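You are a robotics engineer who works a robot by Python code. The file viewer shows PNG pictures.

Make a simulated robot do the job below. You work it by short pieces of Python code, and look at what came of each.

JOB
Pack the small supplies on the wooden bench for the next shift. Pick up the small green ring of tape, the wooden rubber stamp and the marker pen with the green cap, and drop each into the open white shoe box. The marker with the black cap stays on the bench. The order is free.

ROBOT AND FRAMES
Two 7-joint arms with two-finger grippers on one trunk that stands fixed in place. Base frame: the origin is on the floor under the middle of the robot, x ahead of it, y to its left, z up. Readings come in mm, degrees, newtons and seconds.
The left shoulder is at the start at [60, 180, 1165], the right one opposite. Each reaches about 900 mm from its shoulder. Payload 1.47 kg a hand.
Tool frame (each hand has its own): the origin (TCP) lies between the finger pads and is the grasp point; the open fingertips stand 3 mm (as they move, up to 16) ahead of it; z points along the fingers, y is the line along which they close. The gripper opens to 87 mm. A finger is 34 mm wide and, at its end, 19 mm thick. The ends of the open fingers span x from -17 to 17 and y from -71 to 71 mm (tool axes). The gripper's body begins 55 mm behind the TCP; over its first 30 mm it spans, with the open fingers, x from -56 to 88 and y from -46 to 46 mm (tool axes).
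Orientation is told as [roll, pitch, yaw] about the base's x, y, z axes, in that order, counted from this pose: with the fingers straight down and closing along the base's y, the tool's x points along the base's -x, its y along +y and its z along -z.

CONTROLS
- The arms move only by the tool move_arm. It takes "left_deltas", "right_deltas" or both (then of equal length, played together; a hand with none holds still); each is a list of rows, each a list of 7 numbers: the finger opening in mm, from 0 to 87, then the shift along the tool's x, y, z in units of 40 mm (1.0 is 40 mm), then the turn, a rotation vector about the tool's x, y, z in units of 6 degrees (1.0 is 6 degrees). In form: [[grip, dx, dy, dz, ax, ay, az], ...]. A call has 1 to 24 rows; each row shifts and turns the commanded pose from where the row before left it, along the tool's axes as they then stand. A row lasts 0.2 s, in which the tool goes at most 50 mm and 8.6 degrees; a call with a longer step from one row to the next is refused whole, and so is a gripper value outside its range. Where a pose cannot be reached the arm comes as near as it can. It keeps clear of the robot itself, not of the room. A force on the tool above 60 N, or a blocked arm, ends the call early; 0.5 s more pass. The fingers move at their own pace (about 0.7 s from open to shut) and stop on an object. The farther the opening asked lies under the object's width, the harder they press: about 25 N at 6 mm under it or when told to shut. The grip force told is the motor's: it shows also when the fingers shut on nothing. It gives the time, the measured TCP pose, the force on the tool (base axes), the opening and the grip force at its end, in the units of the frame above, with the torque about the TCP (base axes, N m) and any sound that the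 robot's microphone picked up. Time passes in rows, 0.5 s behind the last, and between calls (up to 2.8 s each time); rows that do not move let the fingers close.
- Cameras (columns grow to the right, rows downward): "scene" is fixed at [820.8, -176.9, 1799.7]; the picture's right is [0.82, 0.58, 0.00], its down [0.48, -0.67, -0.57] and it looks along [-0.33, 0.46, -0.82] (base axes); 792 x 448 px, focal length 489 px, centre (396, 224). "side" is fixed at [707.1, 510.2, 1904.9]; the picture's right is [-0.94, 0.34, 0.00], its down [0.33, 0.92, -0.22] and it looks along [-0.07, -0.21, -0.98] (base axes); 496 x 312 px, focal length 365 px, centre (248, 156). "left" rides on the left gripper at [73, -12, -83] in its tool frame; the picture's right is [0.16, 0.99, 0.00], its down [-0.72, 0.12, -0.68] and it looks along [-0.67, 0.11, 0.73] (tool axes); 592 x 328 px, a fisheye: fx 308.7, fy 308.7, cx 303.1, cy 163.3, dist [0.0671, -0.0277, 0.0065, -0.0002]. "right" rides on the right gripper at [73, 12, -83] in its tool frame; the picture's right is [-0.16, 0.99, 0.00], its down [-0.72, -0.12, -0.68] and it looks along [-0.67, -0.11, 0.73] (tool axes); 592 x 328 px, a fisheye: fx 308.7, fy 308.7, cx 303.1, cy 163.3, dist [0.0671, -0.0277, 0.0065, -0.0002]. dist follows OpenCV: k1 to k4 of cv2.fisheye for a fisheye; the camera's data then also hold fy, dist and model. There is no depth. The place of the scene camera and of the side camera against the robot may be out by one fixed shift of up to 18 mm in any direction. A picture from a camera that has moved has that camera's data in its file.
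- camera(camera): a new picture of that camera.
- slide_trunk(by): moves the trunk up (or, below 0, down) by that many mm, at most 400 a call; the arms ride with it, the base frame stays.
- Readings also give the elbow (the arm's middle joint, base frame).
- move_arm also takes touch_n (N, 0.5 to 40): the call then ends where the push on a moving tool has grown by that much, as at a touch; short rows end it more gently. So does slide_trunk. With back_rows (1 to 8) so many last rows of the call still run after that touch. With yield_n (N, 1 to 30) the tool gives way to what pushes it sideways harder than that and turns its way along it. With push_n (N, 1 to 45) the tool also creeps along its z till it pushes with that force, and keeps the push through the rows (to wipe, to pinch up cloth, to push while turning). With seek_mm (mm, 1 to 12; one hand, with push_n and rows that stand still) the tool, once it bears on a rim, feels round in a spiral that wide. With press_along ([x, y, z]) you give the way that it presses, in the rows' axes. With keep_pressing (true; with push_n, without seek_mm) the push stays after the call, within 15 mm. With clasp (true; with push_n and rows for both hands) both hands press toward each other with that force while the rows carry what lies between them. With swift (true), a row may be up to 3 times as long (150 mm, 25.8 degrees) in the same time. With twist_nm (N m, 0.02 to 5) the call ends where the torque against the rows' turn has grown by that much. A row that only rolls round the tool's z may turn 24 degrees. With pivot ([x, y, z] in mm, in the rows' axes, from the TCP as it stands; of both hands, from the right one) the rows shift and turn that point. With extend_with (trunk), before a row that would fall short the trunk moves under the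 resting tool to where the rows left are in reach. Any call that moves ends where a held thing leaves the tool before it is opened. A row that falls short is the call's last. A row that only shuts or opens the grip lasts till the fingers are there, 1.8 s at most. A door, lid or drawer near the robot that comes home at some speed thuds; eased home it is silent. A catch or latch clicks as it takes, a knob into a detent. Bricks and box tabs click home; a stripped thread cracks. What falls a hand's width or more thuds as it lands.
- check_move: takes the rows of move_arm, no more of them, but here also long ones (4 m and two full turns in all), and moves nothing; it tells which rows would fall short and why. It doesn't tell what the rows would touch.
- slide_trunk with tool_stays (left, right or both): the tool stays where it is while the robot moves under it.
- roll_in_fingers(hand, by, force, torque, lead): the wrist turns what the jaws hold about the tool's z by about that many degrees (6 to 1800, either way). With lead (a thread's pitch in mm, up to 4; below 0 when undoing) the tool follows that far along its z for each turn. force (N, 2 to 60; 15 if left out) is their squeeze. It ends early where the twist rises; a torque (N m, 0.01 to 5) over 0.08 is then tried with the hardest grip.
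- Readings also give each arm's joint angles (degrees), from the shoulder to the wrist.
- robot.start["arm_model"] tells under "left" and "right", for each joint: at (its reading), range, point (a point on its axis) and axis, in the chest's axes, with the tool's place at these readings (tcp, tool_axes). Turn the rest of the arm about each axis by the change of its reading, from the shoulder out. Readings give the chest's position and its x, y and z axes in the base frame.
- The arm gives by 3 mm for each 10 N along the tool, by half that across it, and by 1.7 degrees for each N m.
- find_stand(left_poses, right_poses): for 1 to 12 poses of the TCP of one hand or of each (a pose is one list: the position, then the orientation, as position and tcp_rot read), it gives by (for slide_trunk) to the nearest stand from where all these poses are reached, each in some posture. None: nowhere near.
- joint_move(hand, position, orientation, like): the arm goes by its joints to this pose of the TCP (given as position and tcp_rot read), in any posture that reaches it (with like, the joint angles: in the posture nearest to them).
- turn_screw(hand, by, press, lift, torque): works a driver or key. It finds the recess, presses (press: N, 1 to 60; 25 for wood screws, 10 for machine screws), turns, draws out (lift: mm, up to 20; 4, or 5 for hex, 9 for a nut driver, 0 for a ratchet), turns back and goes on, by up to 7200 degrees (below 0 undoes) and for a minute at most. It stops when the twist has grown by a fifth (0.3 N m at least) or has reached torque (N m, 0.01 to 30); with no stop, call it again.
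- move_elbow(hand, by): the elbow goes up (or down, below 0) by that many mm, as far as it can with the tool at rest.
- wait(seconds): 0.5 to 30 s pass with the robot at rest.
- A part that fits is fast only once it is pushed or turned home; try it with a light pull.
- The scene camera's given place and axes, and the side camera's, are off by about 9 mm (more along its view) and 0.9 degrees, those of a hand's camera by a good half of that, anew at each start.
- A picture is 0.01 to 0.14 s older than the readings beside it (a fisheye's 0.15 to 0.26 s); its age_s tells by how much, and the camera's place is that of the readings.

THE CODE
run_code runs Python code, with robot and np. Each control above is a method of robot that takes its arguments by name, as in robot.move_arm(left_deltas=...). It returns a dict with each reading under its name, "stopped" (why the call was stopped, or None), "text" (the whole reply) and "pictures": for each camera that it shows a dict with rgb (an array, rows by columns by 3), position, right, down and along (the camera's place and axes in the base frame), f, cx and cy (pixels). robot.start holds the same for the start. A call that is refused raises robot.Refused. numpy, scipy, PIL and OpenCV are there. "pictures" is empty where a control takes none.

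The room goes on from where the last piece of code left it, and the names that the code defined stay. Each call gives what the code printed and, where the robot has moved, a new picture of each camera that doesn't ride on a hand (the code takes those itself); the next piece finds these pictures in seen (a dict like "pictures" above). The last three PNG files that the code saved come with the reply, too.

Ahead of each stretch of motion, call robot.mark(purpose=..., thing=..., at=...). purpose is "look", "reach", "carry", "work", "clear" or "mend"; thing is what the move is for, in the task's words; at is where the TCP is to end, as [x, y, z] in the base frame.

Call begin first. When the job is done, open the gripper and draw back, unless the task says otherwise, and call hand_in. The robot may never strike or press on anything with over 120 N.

Request:
begin()

```text
The code runs in /workdir/runs/start0.
time: 0.0
left_position: [505.1, 434.7, 1264.4]
left_tcp_rot: [0.0, -0.1, 0.0]
left_contact_force: [-0.1, 1.6, -0.8]
left_torque: [0.0, 0.01, 0.01]
left_finger_gap: 86.7
left_grip_force: 0.0
left_joint angles: [11.9, 14.7, -7.0, 78.6, -17.4, 80.7, -16.7]
left_elbow: [181.1, 326.2, 1476.7]
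right_position: [465.1, 7.3, 1331.2]
right_tcp_rot: [0.1, 0.0, -0.1]
right_contact_force: [-0.8, -0.5, 0.4]
right_torque: [0.01, -0.02, -0.02]
right_finger_gap: 87.0
right_grip_force: 0.1
right_joint angles: [-34.1, 21.5, 3.0, 83.8, -17.0, 87.3, 39.8]
right_elbow: [196.8, -200.0, 1502.1]
trunk travel left (down, up): [-165.0, 65.0]
chest position: [30.6, 1.2, 1166.1]
chest axes: [[1.0, 0.0002, 0.0], [-0.0002, 1.0, 0.0], [0.0, 0.0, 1.0]]
at 0 s; pictures: scene, side
```

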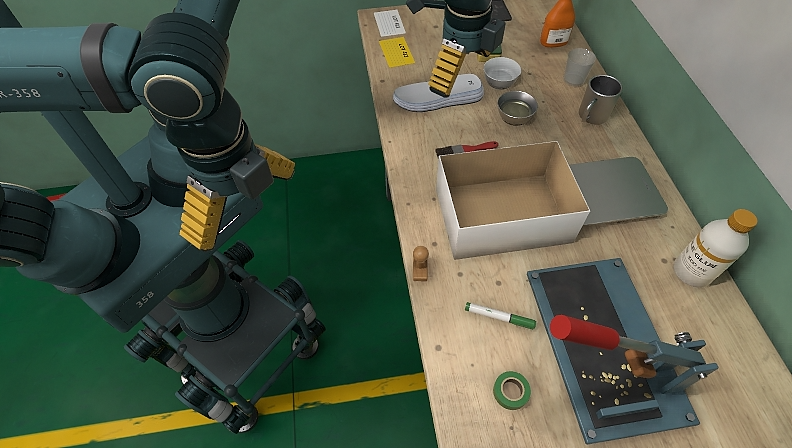

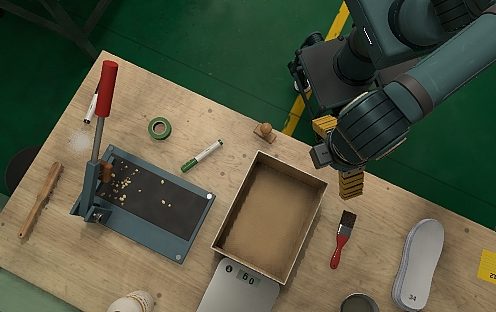

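```python
from PIL import Image
import cv2
s=robot.start
print(s.keys())
print(s['text'])
print(s['arm_model'])
for k,p in s['pictures'].items():
    print(k,{a:b for a,b in p.items() if a!='rgb'})
def save(p,name,box=None,sc=2):
    im=Image.fromarray(p['rgb'] if isinstance(p,dict) else p)
    if box: im=im.crop(box)
    im=im.resize((int(im.width*sc),int(im.height*sc)),Image.BICUBIC)
    im.save(name)
S0=s['pictures']['scene']; D0=s['pictures']['side']
save(S0,'a.png',(380,120,740,448),4)
save(D0,'b.png',(40,40,360,312),4)
r=robot.camera(camera='right'); R0=r['pictures']['right']
r=robot.camera(camera='left'); L0=r['pictures']['left']
print({a:b for a,b in R0.items() if a!='rgb'})
print({a:b for a,b in L0.items() if a!='rgb'})
save(np.vstack([L0['rgb'],R0['rgb']]),'c.png',None,2)
```

```text
dict_keys(['stopped', 'text', 'time', 'left_position', 'left_tcp_rot', 'left_contact_force', 'left_torque', 'left_finger_gap', 'left_grip_force', 'left_joint angles', 'left_elbow', 'right_position', 'right_tcp_rot', 'right_contact_force', 'right_torque', 'right_finger_gap', 'right_grip_force', 'right_joint angles', 'right_elbow', 'trunk travel left (down, up)', 'chest position', 'chest axes', 'pictures', 'arm_model'])
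time: 0.0
left_position: [505.1, 434.7, 1264.4]
left_tcp_rot: [0.0, -0.1, 0.0]
left_contact_force: [-0.1, 1.6, -0.8]
left_torque: [0.0, 0.01, 0.01]
left_finger_gap: 86.7
left_grip_force: 0.0
left_joint angles: [11.9, 14.7, -7.0, 78.6, -17.4, 80.7, -16.7]
left_elbow: [181.1, 326.2, 1476.7]
right_position: [465.1, 7.3, 1331.2]
right_tcp_rot: [0.1, 0.0, -0.1]
right_contact_force: [-0.8, -0.5, 0.4]
right_torque: [0.01, -0.02, -0.02]
right_finger_gap: 87.0
right_grip_force: 0.1
right_joint angles: [-34.1, 21.5, 3.0, 83.8, -17.0, 87.3, 39.8]
right_elbow: [196.8, -200.0, 1502.1]
trunk travel left (down, up): [-165.0, 65.0]
chest position: [30.6, 1.2, 1166.1]
chest axes: [[1.0, 0.0002, 0.0], [-0.0002, 1.0, 0.0], [0.0, 0.0, 1.0]]
{'left': {'at': [11.93, 14.67, -7.01, 78.6, -17.4, 80.67, -16.69], 'range': [[-129.0, 129.0], [-84.0, 118.0], [-147.0, 147.0], [2.0, 147.0], [-164.0, 164.0], [-115.0, 115.0], [-172.0, 172.0]], 'point': [[30.0, 122.9, -155.6], [30.0, 179.7, 0.0], [57.1, 221.3, 97.3], [154.5, 326.3, 311.3], [258.5, 369.2, 329.2], [474.4, 434.0, 292.2], [474.4, 434.0, 222.2]], 'axis': [[0.0, 0.3429, 0.9394], [-0.2067, 0.9191, -0.3355], [-0.2478, -0.3809, -0.8908], [-0.3206, 0.8999, -0.2956], [-0.9452, -0.2835, 0.1621], [-0.2874, 0.9578, -0.0006], [-0.0001, 0.0006, 1.0]], 'slides': [False, False, False, False, False, False, False], 'tcp': [474.4, 433.9, 99.8], 'tool_axes': [[-1.0, -0.0002, -0.0001], [-0.0002, 1.0, -0.0006], [0.0001, -0.0006, -1.0]]}, 'right': {'at': [-34.13, 21.55, 3.03, 83.79, -17.0, 87.26, 39.76], 'range': [[-129.0, 129.0], [-84.0, 118.0], [-147.0, 147.0], [2.0, 147.0], [-164.0, 164.0], [-115.0, 115.0], [-172.0, 172.0]], 'point': [[30.0, -122.9, -155.6], [30.0, -179.7, 0.0], [63.2, -193.4, 103.1], [168.4, -200.7, 338.1], [259.3, -139.3, 368.8], [434.7, 6.7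, 357.9], [434.7, 6.7, 287.9]], 'axis': [[0.0, 0.3429, -0.9394], [-0.5611, 0.7776, 0.2838], [0.304, -0.1254, 0.9444], [-0.601, 0.7439, 0.2922], [0.7677, 0.639, -0.0478], [-0.6397, 0.7686, 0.0002], [-0.0002, 0.0001, -1.0]], 'slides': [False, False, False, False, False, False, False], 'tcp': [434.7, 6.7, 165.5], 'tool_axes': [[-1.0, -0.0002, 0.0002], [-0.0002, 1.0, 0.0001], [-0.0002, 0.0001, -1.0]]}}
scene {'position': array([ 820.8, -176.9, 1799.7]), 'right': array([0.8152, 0.5792, 0.    ]), 'down': array([ 0.4771, -0.6714, -0.5671]), 'along': array([-0.3285,  0.4623, -0.8236]), 'f': 488.6, 'cx': 396.0, 'cy': 224.0, 'age_s': 0.073}
right {'position': array([ 391.8,   19.6, 1413.2]), 'right': array([ 1.565e-01,  9.877e-01, -1.000e-04]), 'down': array([ 0.7238, -0.1146,  0.6804]), 'along': array([ 0.6721, -0.1066, -0.7329]), 'f': 308.7, 'cx': 303.1, 'cy': 163.3, 'fy': 308.7, 'dist': array([ 0.0671, -0.0277,  0.0065, -0.0002]), 'model': 'fisheye', 'age_s': 0.214}
left {'position': array([ 430.9,  422.5, 1348. ]), 'right': array([-1.580e-01,  9.875e-01, -5.000e-04]), 'down': array([0.723 , 0.116 , 0.6811]), 'along': array([ 0.6726,  0.1072, -0.7322]), 'f': 308.7, 'cx': 303.1, 'cy': 163.3, 'fy': 308.7, 'dist': array([ 0.0671, -0.0277,  0.0065, -0.0002]), 'model': 'fisheye', 'age_s': 0.211}
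side {'position': array([ 707.1,  510.2, 1904.9]), 'right': array([-0.942 ,  0.3355,  0.    ]), 'down': array([ 0.3272,  0.9187, -0.2211]), 'along': array([-0.0742, -0.2083, -0.9752]), 'f': 365.3, 'cx': 248.0, 'cy': 156.0, 'age_s': 0.087}
{'position': array([ 391.8,   19.6, 1413.2]), 'right': array([ 1.565e-01,  9.877e-01, -1.000e-04]), 'down': array([ 0.7238, -0.1146,  0.6804]), 'along': array([ 0.6721, -0.1066, -0.7329]), 'f': 308.7, 'cx': 303.1, 'cy': 163.3, 'fy': 308.7, 'dist': array([ 0.0671, -0.0277,  0.0065, -0.0002]), 'model': 'fisheye', 'age_s': 0.214}
{'position': array([ 430.9,  422.5, 1348. ]), 'right': array([-1.580e-01,  9.875e-01, -5.000e-04]), 'down': array([0.723 , 0.116 , 0.6811]), 'along': array([ 0.6726,  0.1072, -0.7322]), 'f': 308.7, 'cx': 303.1, 'cy': 163.3, 'fy': 308.7, 'dist': array([ 0.0671, -0.0277,  0.0065, -0.0002]), 'model': 'fisheye', 'age_s': 0.211}
at 0 s; pictures: a.png, b.png, c.png
```

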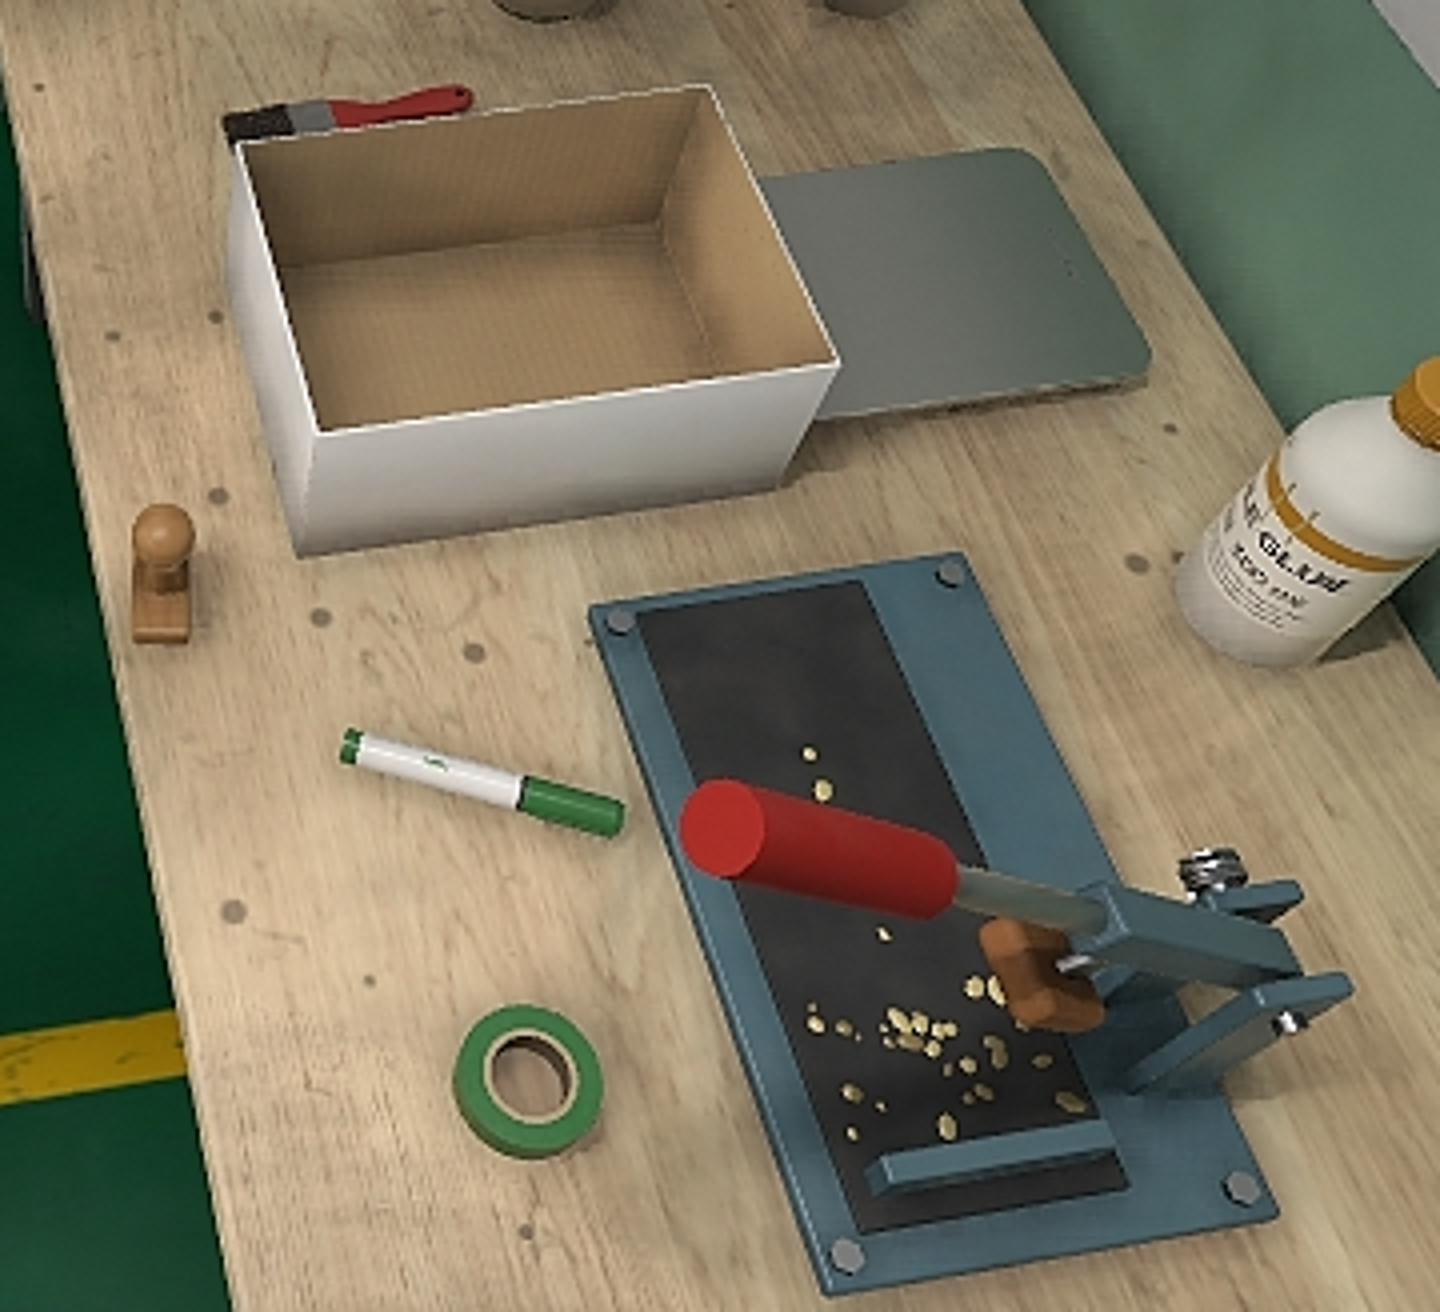

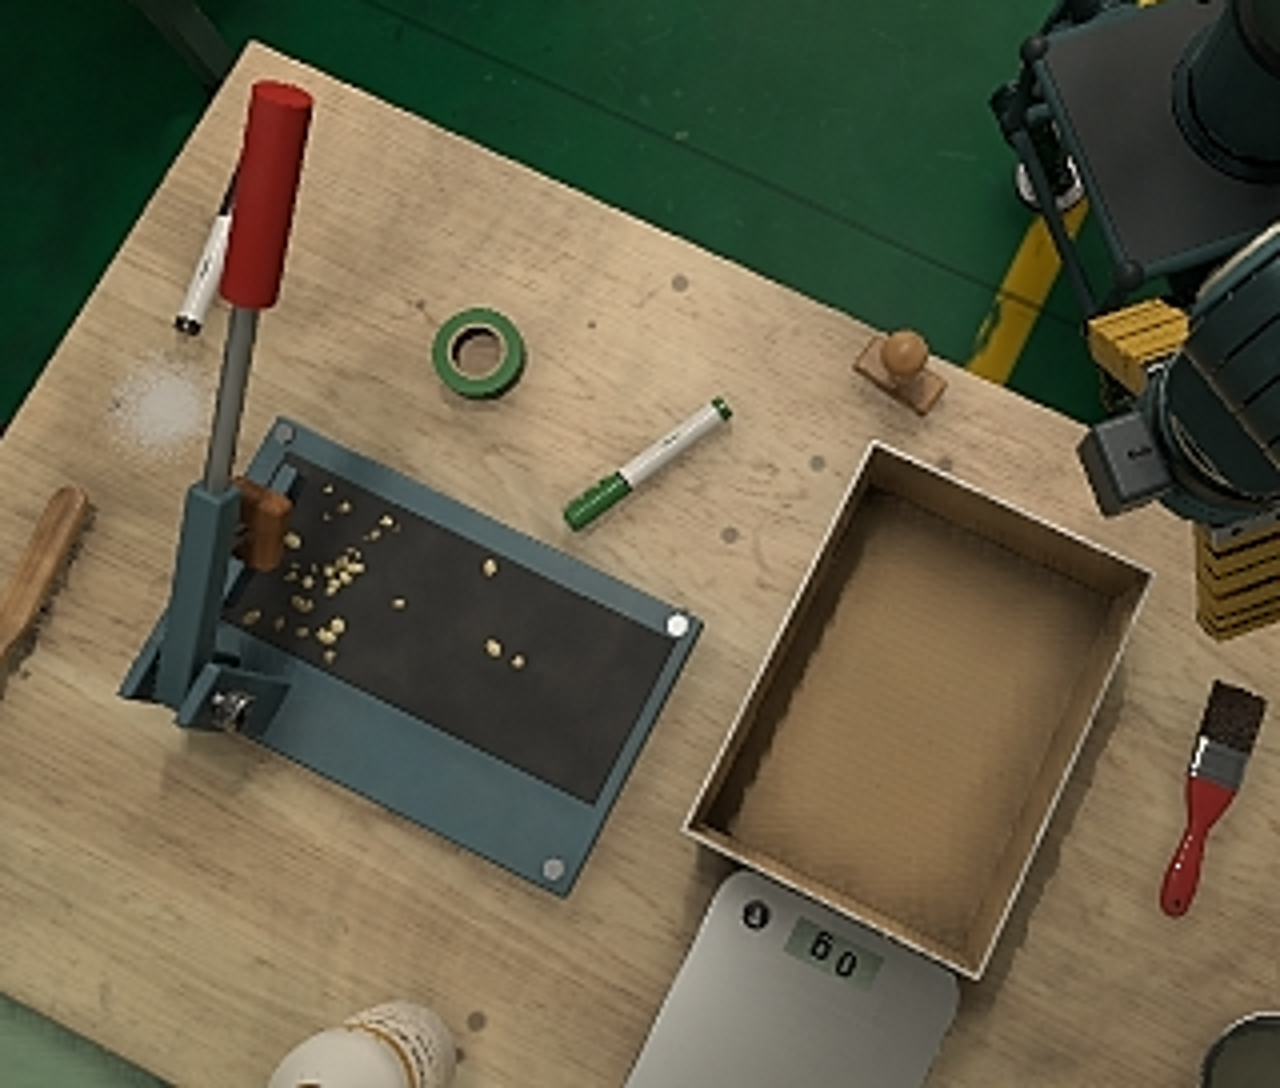

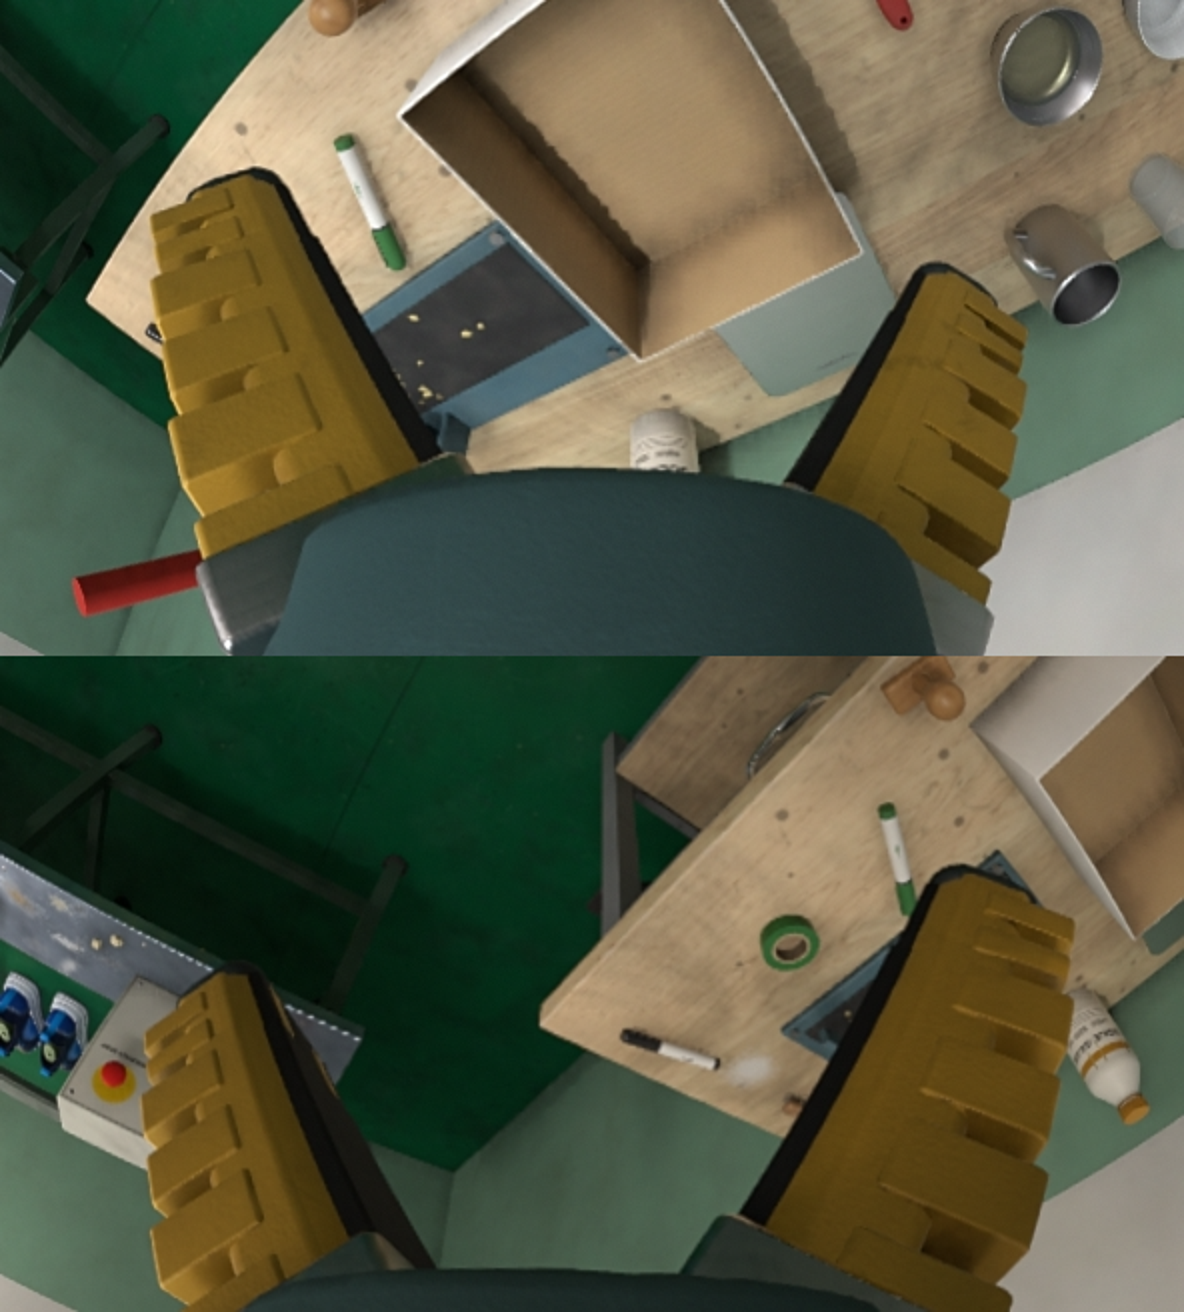

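```python
save(R0,'a.png',(260,0,592,250),4)
save(L0,'b.png',(30,0,460,320),3)
save(S0,'c.png',(400,230,560,420),7)
```

```text
at 0 s; pictures: a.png, b.png, c.png
```

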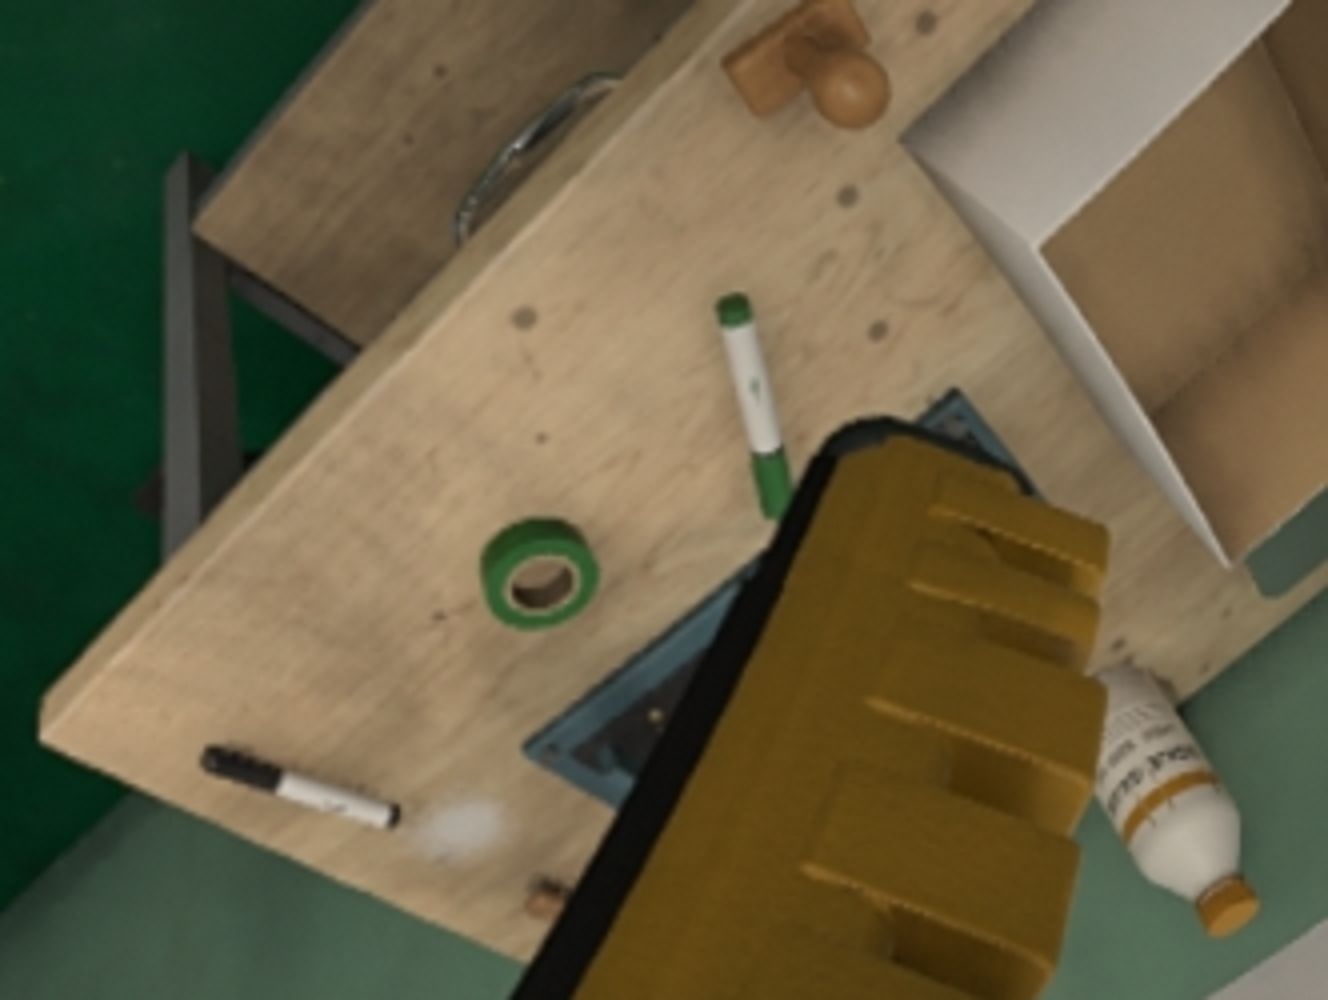

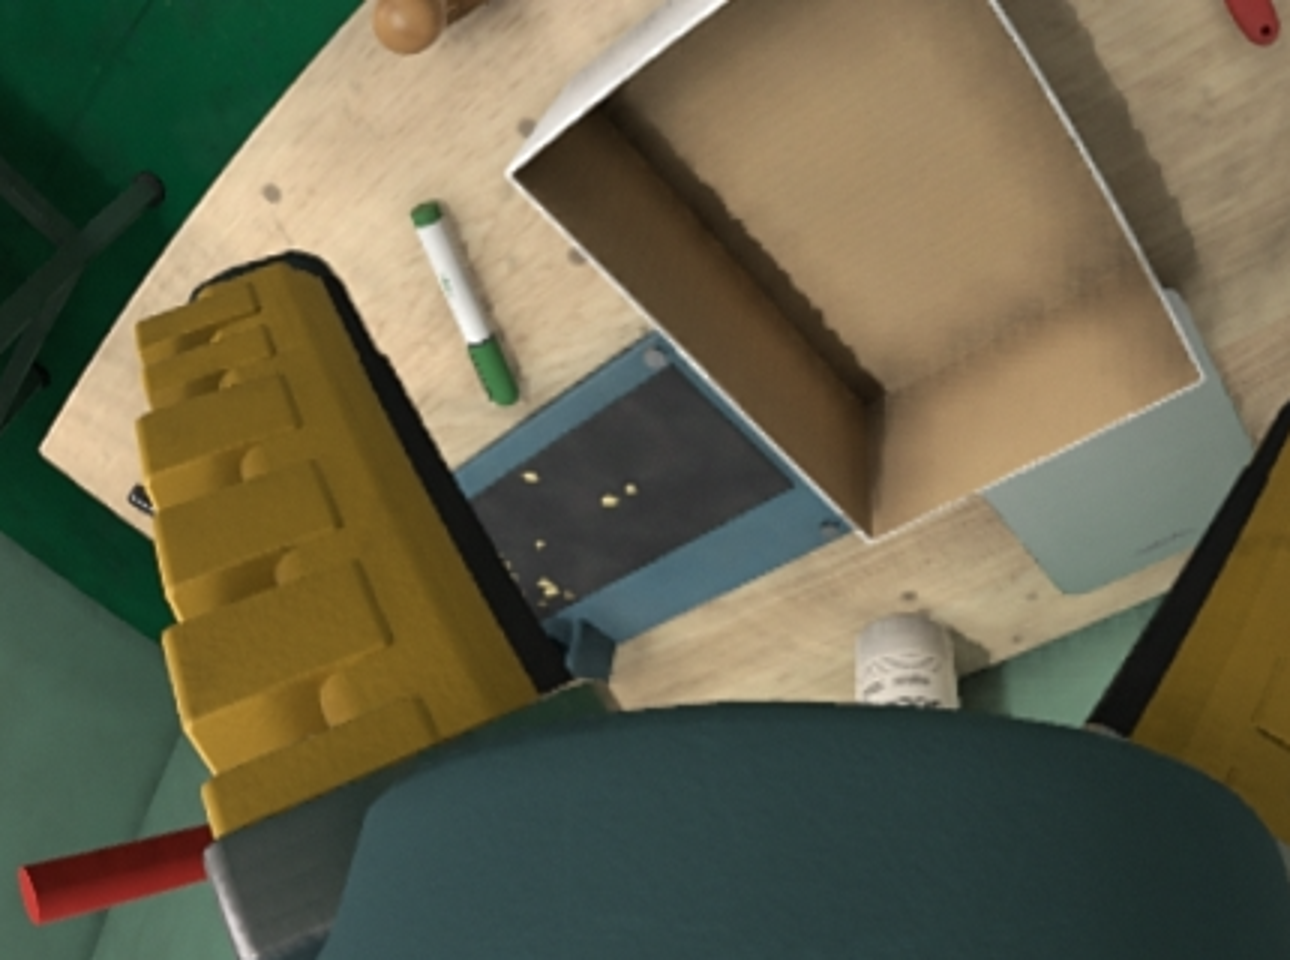

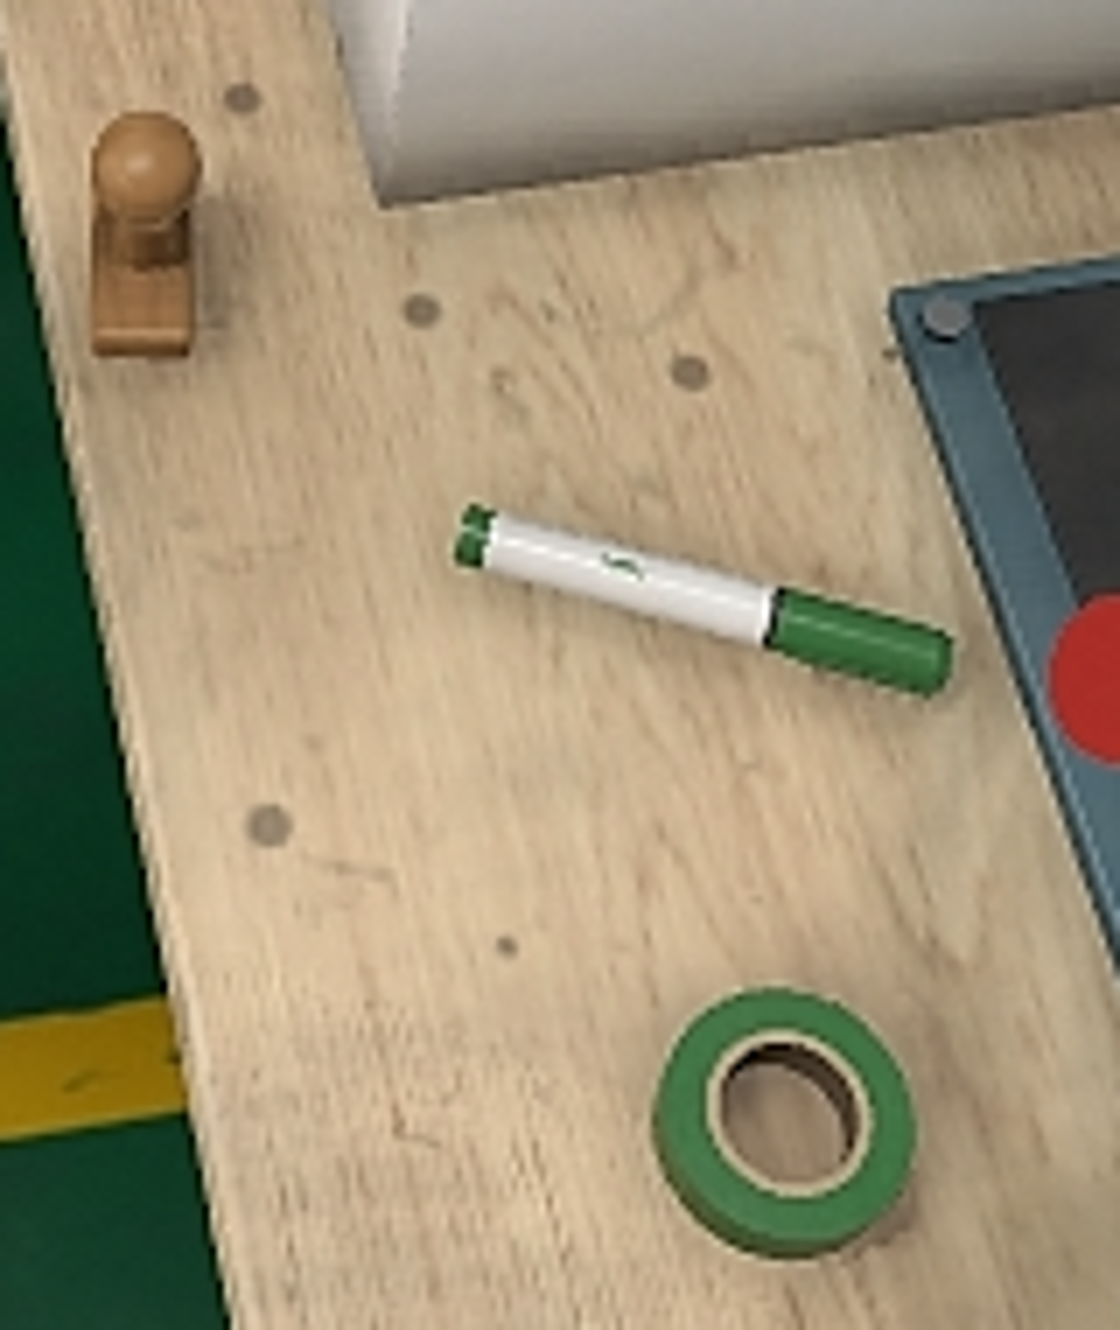

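```python
from scipy.spatial.transform import Rotation as Rot
from scipy.optimize import least_squares
RB=np.diag([-1.,1,-1])
def Rtool(rpy): return Rot.from_euler('xyz',rpy,degrees=True).as_matrix()@RB
def camR(p): return np.array([p['right'],p['down'],p['along']]).T
def corrected(p,c):
    R=camR(p); U,_,V=np.linalg.svd(R); R=U@V
    return p['position']+R@c[:3], R@Rot.from_rotvec(np.radians(c[3:6])).as_matrix()
def proj(p,c,X):
    t,R=corrected(p,c); q=(np.atleast_2d(X)-t)@R
    if p.get('model')=='fisheye':
        r=np.hypot(q[:,0],q[:,1]); th=np.arctan2(r,q[:,2]); k=p['dist']
        td=th*(1+k[0]*th**2+k[1]*th**4+k[2]*th**6+k[3]*th**8)
        uv=q[:,:2]/np.maximum(r,1e-9)[:,None]*td[:,None]*p['f']
    else: uv=q[:,:2]/q[:,2:]*p['f']
    return np.squeeze(uv+[p['cx'],p['cy']])
def ray(p,c,uv):
    t,R=corrected(p,c); x=(np.array(uv,float)-[p['cx'],p['cy']])/p['f']
    if p.get('model')=='fisheye':
        td=np.linalg.norm(x); th=td; k=p['dist']
        for i in range(30): th=td/(1+k[0]*th**2+k[1]*th**4+k[2]*th**6+k[3]*th**8)
        d=np.r_[x/td*np.sin(th),np.cos(th)]
    else: d=np.r_[x,1]/np.linalg.norm(np.r_[x,1])
    return t,R@d
pics={'S0':(S0,'scene'),'D0':(D0,'side'),'R0':(R0,'right'),'L0':(L0,'left')}
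def Z(name,o,sc): return lambda x,y:(name,(o[0]+x/sc,o[1]+y/sc))
sA=Z('S0',(380,120),4); sC=Z('S0',(400,230),7); dB=Z('D0',(40,40),4); r0=Z('R0',(260,0),4); l0=Z('L0',(30,0),3)
obs={
'k1':[sC(268,826),dB(680,284),r0(524,318),l0(271,193)],
'k2':[sC(507,946),dB(592,325),r0(541,438)],
'k3':[sC(421,311),dB(817,463),r0(847,196),l0(526,127)],
'k4':[sC(690,373),dB(730,535),r0(878,330),l0(576,257)],
'k5':[sC(241,98),r0(926,22)],
'k6':[sA(526,1232),dB(420,304),r0(439,616)],
'k7':[sA(1136,564),dB(477,1021)],
'k8':[sA(1170,428),l0(908,596),r0(1119,645)],
'kcorner':[dB(252,40),r0(42,738),l0(41,452)],
'c1':[sA(318,434),dB(875,442),r0(1037,250),l0(511,175)],
'c2':[sA(838,362),dB(684,829),r0(1229,567),l0(871,542)],
'c3':[sA(709,86),dB(978,978),l0(1202,379)],
'c4':[sA(238,144),dB(1153,574)],
'kc1b':[sA(298,557),r0(902,141)],
'bolt1':[sA(621,622),dB(678,626),l0(655,357)],
'bolt2':[sA(951,573),dB(553,868),l0(829,528)],
'bolt3':[sA(847,1255),dB(285,433)],
'stampknob':[sC(147,165),dB(904,353),r0(851,90),l0(408,20)],
'tape':[sC(790,1113),dB(478,351),r0(542,581)],
'mjoin':[sC(773,618),dB(624,481),r0(768,453),l0(482,342)],
'mend':[sC(464,535),dB(728,406),r0(731,302),l0(424,207)],
'mcap':[sC(948,668),dB(568,521),l0(507,402)],
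'chip1':[sA(809,753),dB(518,661),l0(631,489)],
'chip2':[sA(823,790),dB(493,648),l0(610,500)],
'chip3':[sA(884,934),dB(399,603),l0(540,544)],
'lever':[sA(722,828),dB(282,94),l0(29,895)],
'lever2':[sA(930,880),dB(248,298)],
'brush':[sA(459,97),dB(1175,903),l0(1265,30)],
}
cams=['scene','side','left','right']
C={k:np.zeros(6) for k in cams}
def tri(o):
    A=np.zeros((3,3));b=np.zeros(3)
    for n,uv in o:
        p,cn=pics[n]; t,d=ray(p,C[cn],uv); M=np.eye(3)-np.outer(d,d); A+=M;b+=M@t
    return np.linalg.solve(A,b)
def onz(n,uv,z):
    p,cn=pics[n]; t,d=ray(p,C[cn],uv); return t+d*(z-t[2])/d[2]
def BA(ztab=None,verbose=True):
    global P,ZT
    names=[k for k in obs if len(obs[k])>1]
    x0=np.r_[np.concatenate([C[k] for k in cams]),np.zeros(3),900,np.concatenate([tri(obs[k]) for k in names])]
    def f(x):
        res=[];cc={k:x[6*i:6*i+6] for i,k in enumerate(cams)}; sh=x[24:27]; zt=x[27]
        for k,p in(('scene',S0),('side',D0)):
            res+=list((cc[k][:3]-camR(p).T@sh)/[5,5,8])+list(cc[k][3:]/0.55)
        for k in('left','right'):
            res+=list(cc[k][:3]/3)+list(cc[k][3:]/0.33)
        res+=list(sh/8)
        if ztab: res.append((zt-ztab)/0.7)
        for j,k in enumerate(names):
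            X=x[28+3*j:31+3*j]
            if k[0]=='k': res.append((X[2]-zt)/0.3)
            w=1.5 if k in('mend','mcap','mjoin','lever2','lever') else 0.5
            for n,uv in obs[k]:
                p,cn=pics[n]; res+=list((proj(p,cc[cn],X)-uv)/w)
        return np.array(res)
    sol=least_squares(f,x0,loss='soft_l1',f_scale=2); x=sol.x
    cov=np.linalg.inv(sol.jac.T@sol.jac); sd=np.sqrt(np.diag(cov))
    for i,k in enumerate(cams): C[k]=x[6*i:6*i+6]; print(k,C[k].round(2))
    ZT=x[27]; print('shift',x[24:27].round(1),'ztable',ZT.round(1),sd[27].round(1),'cost',sol.cost)
    P={k:x[28+3*j:31+3*j] for j,k in enumerate(names)}
    if verbose:
      for j,k in enumerate(names):
        print(k,P[k].round(1),sd[28+3*j:31+3*j].round(1),[round(float(np.linalg.norm(proj(pics[n][0],C[pics[n][1]],P[k])-uv)),1) for n,uv in obs[k]])
BA()
```

```text
scene [ 6.01 -3.08  7.34  0.02 -1.15  0.1 ]
side [ 1.48  4.27  1.51 -0.02  0.65 -0.22]
left [ 1.27  3.91 -2.41 -0.69 -0.11 -0.1 ]
right [-2.29 -3.14  2.56 -0.17 -0.07  0.28]
shift [ 0.7  5.1 -1.8] ztable 895.2 5.1 cost 168.72487912908025
k1 [678.7 139.6 895.2] [3.8 2.9 5.1] [0.1, 0.2, 0.2, 0.1]
k2 [748.3 148.8 895.2] [4.2 3.  5.2] [0.1, 0.1, 0.2]
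k3 [628.4 298.6 895.2] [3.6 2.8 5.1] [0.2, 0.4, 0.0, 0.3]
k4 [703.8 327.  895.2] [4.  3.  5.2] [0.0, 0.2, 0.3, 0.4]
k5 [543.7 330.1 895.2] [3.4 3.  5.2] [0.1, 0.1]
k6 [860.1  93.3 895.3] [5.  3.2 5.2] [0.2, 0.2, 0.3]
k7 [960.6 575.2 895.2] [5.9 4.5 5.2] [0.4, 0.4]
k8 [966.  582.1 895.2] [6.6 5.2 5.2] [33.0, 2.2, 0.9]
kcorner [ 922.6 -148.5  895.2] [5.7 4.7 5.2] [0.5, 0.2, 0.7]
c1 [ 599.6  323.9 1012.2] [3.3 2.7 4.2] [0.3, 0.2, 0.4, 0.2]
c2 [ 785.6  507.5 1012.5] [4.4 3.6 4.5] [0.3, 0.2, 0.4, 0.1]
c3 [ 652.1  643.9 1010.2] [3.8 4.5 4.7] [0.1, 0.1, 0.0]
c4 [ 465.9  458.8 1011.9] [3.2 3.4 4.9] [0.1, 0.2]
kc1b [600.5 323.7 895.3] [3.6 3.  5.2] [0.5, 0.5]
bolt1 [757.4 377.3 910.1] [4.3 3.1 5.2] [0.2, 0.3, 0.3]
bolt2 [883.  501.5 910.3] [5.2 3.9 5.4] [0.1, 0.2, 0.1]
bolt3 [972.8 159.5 910.8] [5.7 3.3 5.7] [0.0, 0.1]
stampknob [553.5 261.  957.7] [3.2 2.7 4.6] [0.3, 0.3, 0.2, 0.1]
tape [829.5 147.6 912.3] [4.7 3.1 5.3] [0.2, 0.2, 0.1]
mjoin [762.5 269.  906.7] [4.7 3.3 6. ] [1.1, 0.6, 0.9, 0.9]
mend [677.2 240.5 902.2] [4.2 3.2 5.9] [0.5, 0.6, 0.2, 0.2]
mcap [807.4 282.9 906. ] [5.  3.5 6.4] [0.3, 0.5, 0.4]
chip1 [865.5 364.9 911.7] [5.  3.2 5.3] [0.3, 0.1, 0.3]
chip2 [878.9 350.8 911.2] [5.1 3.2 5.3] [0.2, 0.1, 0.2]
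chip3 [930.6 300.  912. ] [5.4 3.2 5.3] [0.3, 0.2, 0.3]
lever [ 837.4  119.3 1256.8] [4.6 3.4 3.7] [0.4, 0.9, 1.1]
lever2 [ 901.3  181.3 1183.3] [5.1 3.7 5.3] [0.6, 1.1]
brush [505.8 660.4 901.1] [3.5 5.  6.2] [0.3, 0.4, 0.4]
at 0 s; pictures: none, as the robot has not moved
```

```python
obs['k7']=[sA(1136,564),dB(477,1021),l0(908,596),r0(1119,645)]; del obs['k8']
BA()
# sizes
zt=P['tape'][2]
pts=np.array([onz(*sC(*q),zt) for q in[(780,986),(916,1125),(660,1105),(800,1240)]]); print('tape r',np.linalg.norm(pts-P['tape'],axis=1))
print('stamp base',[onz(*q,ZT+14).round(0) for q in[sC(95,332),sC(190,330),r0(725,65),r0(760,117),r0(870,42)]])
print('knob d',np.linalg.norm(onz(*sC(92,165),958)-onz(*sC(202,165),958)))
print('marker d',np.linalg.norm(onz(*sC(700,568),905)-onz(*sC(688,624),905)))
AM=s['arm_model']['left']
def fk(q,chest):
    pts=np.array(AM['point'],float);ax=np.array(AM['axis'],float);tcp=np.array(AM['tcp'],float);T=np.array(AM['tool_axes']).T
    for i in range(7):
        R=Rot.from_rotvec(ax[i]/np.linalg.norm(ax[i])*np.radians(q[i]-AM['at'][i])).as_matrix();o=pts[i].copy()
        pts[i+1:]=(pts[i+1:]-o)@R.T+o;ax[i+1:]=ax[i+1:]@R.T;tcp=R@(tcp-o)+o;T=R@T
    return pts+chest,tcp+chest,T
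for e in(2,10,20,30,40,50):
    q=list(AM['at']);q[3]=e;pp,_,_=fk(q,np.zeros(3));print(e,np.linalg.norm(pp[5]-pp[1]).round(1))
def row(p0,R0_,p1,R1,g):
    return [float(g)]+list(map(float,R0_.T@(p1-p0)/40))+list(map(float,np.degrees(Rot.from_matrix(R0_.T@R1).as_rotvec())/6))
st=s
def cur(): return np.array(st['left_position'],float),Rtool(st['left_tcp_rot'])
for nm,pos,rpy in[('stamp',[553,261,960],[0,0,0]),('marker',[742,262,914],[0,0,18]),('marker',[742,262,914],[0,-10,18]),('tape',[829,148,914],[0,-20,0]),('tape',[829,148,914],[0,-25,0]),('tape',[829,148,914],[0,-30,0]),('box',[690,545,970],[0,0,45]),('box',[626,484,925],[0,0,45])]:
    p0,Rr=cur()
    print(nm,pos,rpy,Rtool(rpy)[:,2].round(2))
    print('  ',robot.check_move(left_deltas=[row(p0,Rr,np.array(pos),Rtool(rpy),87)])['text'])
    print('  ',robot.find_stand(left_poses=[pos+rpy])['text'])
```

```text
scene [ 1.07 -1.44  7.46  0.04 -1.   -0.05]
side [ 3.39  2.15  2.42 -0.06  0.58 -0.27]
left [ 1.11  3.64 -2.09 -0.48 -0.19 -0.17]
right [-1.75 -2.56  2.34 -0.03 -0.25  0.1 ]
shift [-1.8  2.8 -2.6] ztable 894.0 5.0 cost 15.411612490673363
k1 [677.6 138.1 894. ] [3.6 2.8 5. ] [0.1, 0.3, 0.2, 0.1]
k2 [747.3 147.4 894. ] [4.  2.9 5. ] [0.1, 0.1, 0.2]
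k3 [627.1 297.2 893.9] [3.4 2.7 5. ] [0.3, 0.4, 0.1, 0.4]
k4 [702.5 325.6 894. ] [3.8 2.9 5. ] [0.1, 0.3, 0.4, 0.4]
k5 [542.5 328.7 894. ] [3.2 2.9 5. ] [0.1, 0.1]
k6 [859.2  92.  894. ] [4.8 3.1 5. ] [0.2, 0.2, 0.2]
k7 [959.5 575.  894. ] [5.8 4.4 5. ] [0.2, 0.2, 0.1, 0.2]
kcorner [ 921.9 -150.2  894. ] [5.5 4.6 5. ] [0.4, 0.2, 0.6]
c1 [ 598.4  322.6 1011.2] [3.1 2.6 4.1] [0.6, 0.2, 0.4, 0.2]
c2 [ 784.1  506.4 1011. ] [4.3 3.6 4.3] [0.1, 0.2, 0.2, 0.1]
c3 [ 650.4  642.5 1009.6] [3.7 4.5 4.5] [0.2, 0.2, 0.2]
c4 [ 464.1  457.3 1010.5] [3.1 3.4 4.8] [0.2, 0.2]
kc1b [599.2 322.3 894. ] [3.4 2.9 5. ] [0.4, 0.4]
bolt1 [756.1 376.2 908.9] [4.1 3.1 5. ] [0.3, 0.3, 0.4]
bolt2 [881.7 500.6 908.9] [5.1 3.8 5.2] [0.4, 0.2, 0.4]
bolt3 [972.  158.3 909.6] [5.6 3.3 5.5] [0.0, 0.1]
stampknob [552.3 259.5 956.8] [3.  2.6 4.4] [0.1, 0.3, 0.1, 0.1]
tape [828.5 146.2 910.7] [4.5 3.  5.1] [0.2, 0.2, 0.1]
mjoin [761.4 267.6 905.2] [4.5 3.3 5.9] [1.0, 0.5, 0.9, 0.9]
mend [676.  239.1 900.9] [4.  3.1 5.8] [0.5, 0.6, 0.2, 0.2]
mcap [806.2 281.7 904.6] [4.8 3.5 6.2] [0.2, 0.4, 0.3]
chip1 [864.3 363.8 910.3] [4.8 3.2 5.1] [0.1, 0.1, 0.1]
chip2 [877.7 349.8 909.7] [4.9 3.2 5.1] [0.1, 0.1, 0.0]
chip3 [929.5 298.9 910.5] [5.3 3.2 5.1] [0.1, 0.2, 0.1]
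lever [ 836.   118.  1255.6] [4.4 3.3 3.5] [0.4, 0.9, 0.3]
lever2 [ 899.8  179.8 1181.9] [4.9 3.6 5.2] [0.5, 0.9]
brush [504.3 658.9 900.5] [3.3 4.9 5.9] [0.3, 0.3, 0.3]
tape r [32.50636901 31.85639752 32.42805659 31.11442225]
stamp base [array([557., 229., 908.]), array([579., 246., 908.]), array([556., 225., 908.]), array([581., 242., 908.]), array([547., 293., 908.])]
knob d 31.322553404968094
marker d 17.61656644619656
2 701.2
10 703.9
20 702.4
30 695.6
40 683.5
50 666.3
stamp [553, 261, 960] [0, 0, 0] [ 0.  0. -1.]
   every row is in reach
   by: 0.0
marker [742, 262, 914] [0, 0, 18] [ 0.  0. -1.]
   every row is in reach
   by: None
marker [742, 262, 914] [0, -10, 18] [ 0.17  0.05 -0.98]
   every row is in reach
   by: 0.0
tape [829, 148, 914] [0, -20, 0] [ 0.34  0.   -0.94]
   every row is in reach
   by: None
tape [829, 148, 914] [0, -25, 0] [ 0.42  0.   -0.91]
   every row is in reach
   by: None
tape [829, 148, 914] [0, -30, 0] [ 0.5   0.   -0.87]
   every row is in reach
   by: None
box [690, 545, 970] [0, 0, 45] [ 0.  0. -1.]
   left hand would fall short: row 1 (row 1: the arm is stretched; short by 39.0 mm and 5.0 degrees; no clear posture reaches the last pose from here; it does with the tool turned by [21.0, -21.0, 0.0] degrees about the base axes; with extend_with the robot looks for a place from which the rows are in reach)
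   by: None
box [626, 484, 925] [0, 0, 45] [ 0.  0. -1.]
   every row is in reach
   by: 0.0
at 0 s; pictures: scene, side
```

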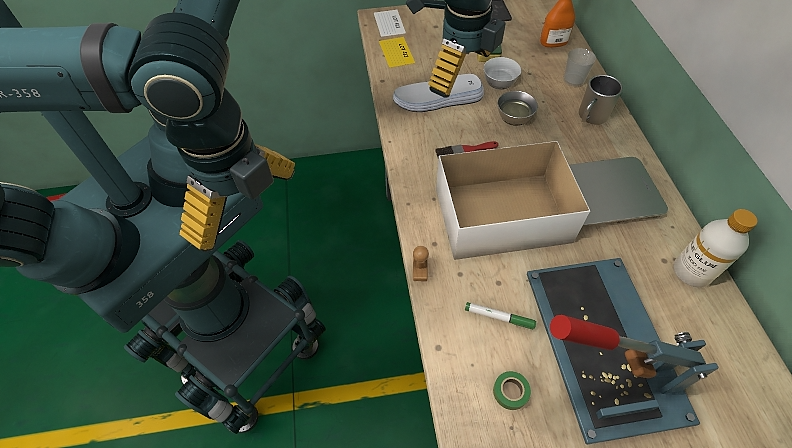

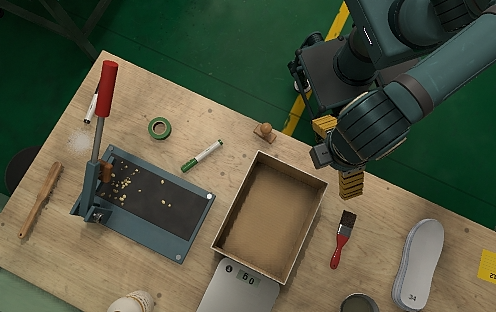

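```python
from scipy.spatial.transform import Slerp
from math import comb
def plan(ctrl,rpy,g,vmax=42,acc=14,rot=(0,1),g0=None,gspan=(0,0.8),vend=None,start=None):
    """Bezier from the present pose through control points; returns rows and poses"""
    p0,Ra=start if start is not None else cur(); Rb=Rtool(rpy) if rpy is not None else Ra
    cp=np.array([p0]+[np.array(c,float) for c in ctrl]); n=len(cp)-1
    t=np.linspace(0,1,600); B=sum(comb(n,i)*((1-t)**(n-i)*t**i)[:,None]*cp[i] for i in range(n+1))
    L=np.r_[0,np.cumsum(np.linalg.norm(np.diff(B,axis=0),axis=1))]
    sl=Slerp([0,1],Rot.from_matrix([Ra,Rb]))
    sm=lambda u,a,b:(lambda w:w*w*(3-2*w))(np.clip((u-a)/(b-a),0,1))
    for N in range(1,25):
        k=np.arange(N); v=np.minimum(np.minimum((k+0.7)*acc,(N-k-0.4)*(vend or acc)),vmax)
        if v.sum()<L[-1] and N<24: continue
        u=np.cumsum(v)/v.sum(); rows=[];poses=[];pp,RR=p0,Ra
        for ui in u:
            p=np.array([np.interp(ui*L[-1],L,B[:,j]) for j in range(3)]); R=sl(sm(ui,*rot)).as_matrix()
            gi=g if g0 is None else g0+(g-g0)*np.clip((ui-gspan[0])/(gspan[1]-gspan[0]),0,1)
            rows.append(row(pp,RR,p,R,gi)); poses.append((p,R,gi)); pp,RR=p,R
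        if max(np.linalg.norm(r[4:]) for r in rows)*6<7.5: break
    return rows,poses
def show(r):
    print({k:r[k] for k in r if k.startswith('left') or k in('stopped','time','chest position')})
    for l in r['text'].split('\n'):
        if not l.startswith(('left','right','time','chest','trunk')): print(l)
def go(rows,**kw):
    global st
    st=robot.move_arm(left_deltas=rows,**kw); show(st); return st
def hand(name,sc=2.4):
    p=robot.camera(camera='left')['pictures']['left']; pics[name]=(p,'left'); save(p,name+'.png',None,sc); return p
mrpy=[0,-10,18]
mc=(P['mend']+P['mcap'])/2
zax=Rtool(mrpy)[:,2]
hov=np.r_[mc[:2],ZT+9]-zax*80
rows,poses=plan([[640,300,1220],hov-zax*110,hov],mrpy,48,g0=87,rot=(0,0.85))
print(len(rows),hov); ck=robot.check_move(left_deltas=rows)['text']; print(ck)
if 'every row is in reach' in ck:
    robot.mark(purpose='reach',thing='marker pen with the green cap',at=list(map(float,hov)))
    go(rows); hand('L1')
```

```text
13 [727.89447997 256.11513186 981.7586901 ]
every row is in reach
{'stopped': None, 'time': 3.1, 'left_position': [727.3, 257.5, 982.2], 'left_tcp_rot': [0.1, -10.0, 17.9], 'left_contact_force': [-0.6, -0.2, -0.2], 'left_torque': [0.0, 0.05, 0.0], 'left_finger_gap': 49.3, 'left_grip_force': 4.4, 'left_joint angles': [1.1, 58.0, -8.8, 61.9, -19.0, 49.8, 22.1], 'left_elbow': [389.0, 242.9, 1314.3], "left joints allow a turn about the tool's z of": [210.0, -180.0], 'chest position': [30.6, 1.2, 1166.1]}
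at 3 s; pictures: scene, side, L1.png
```

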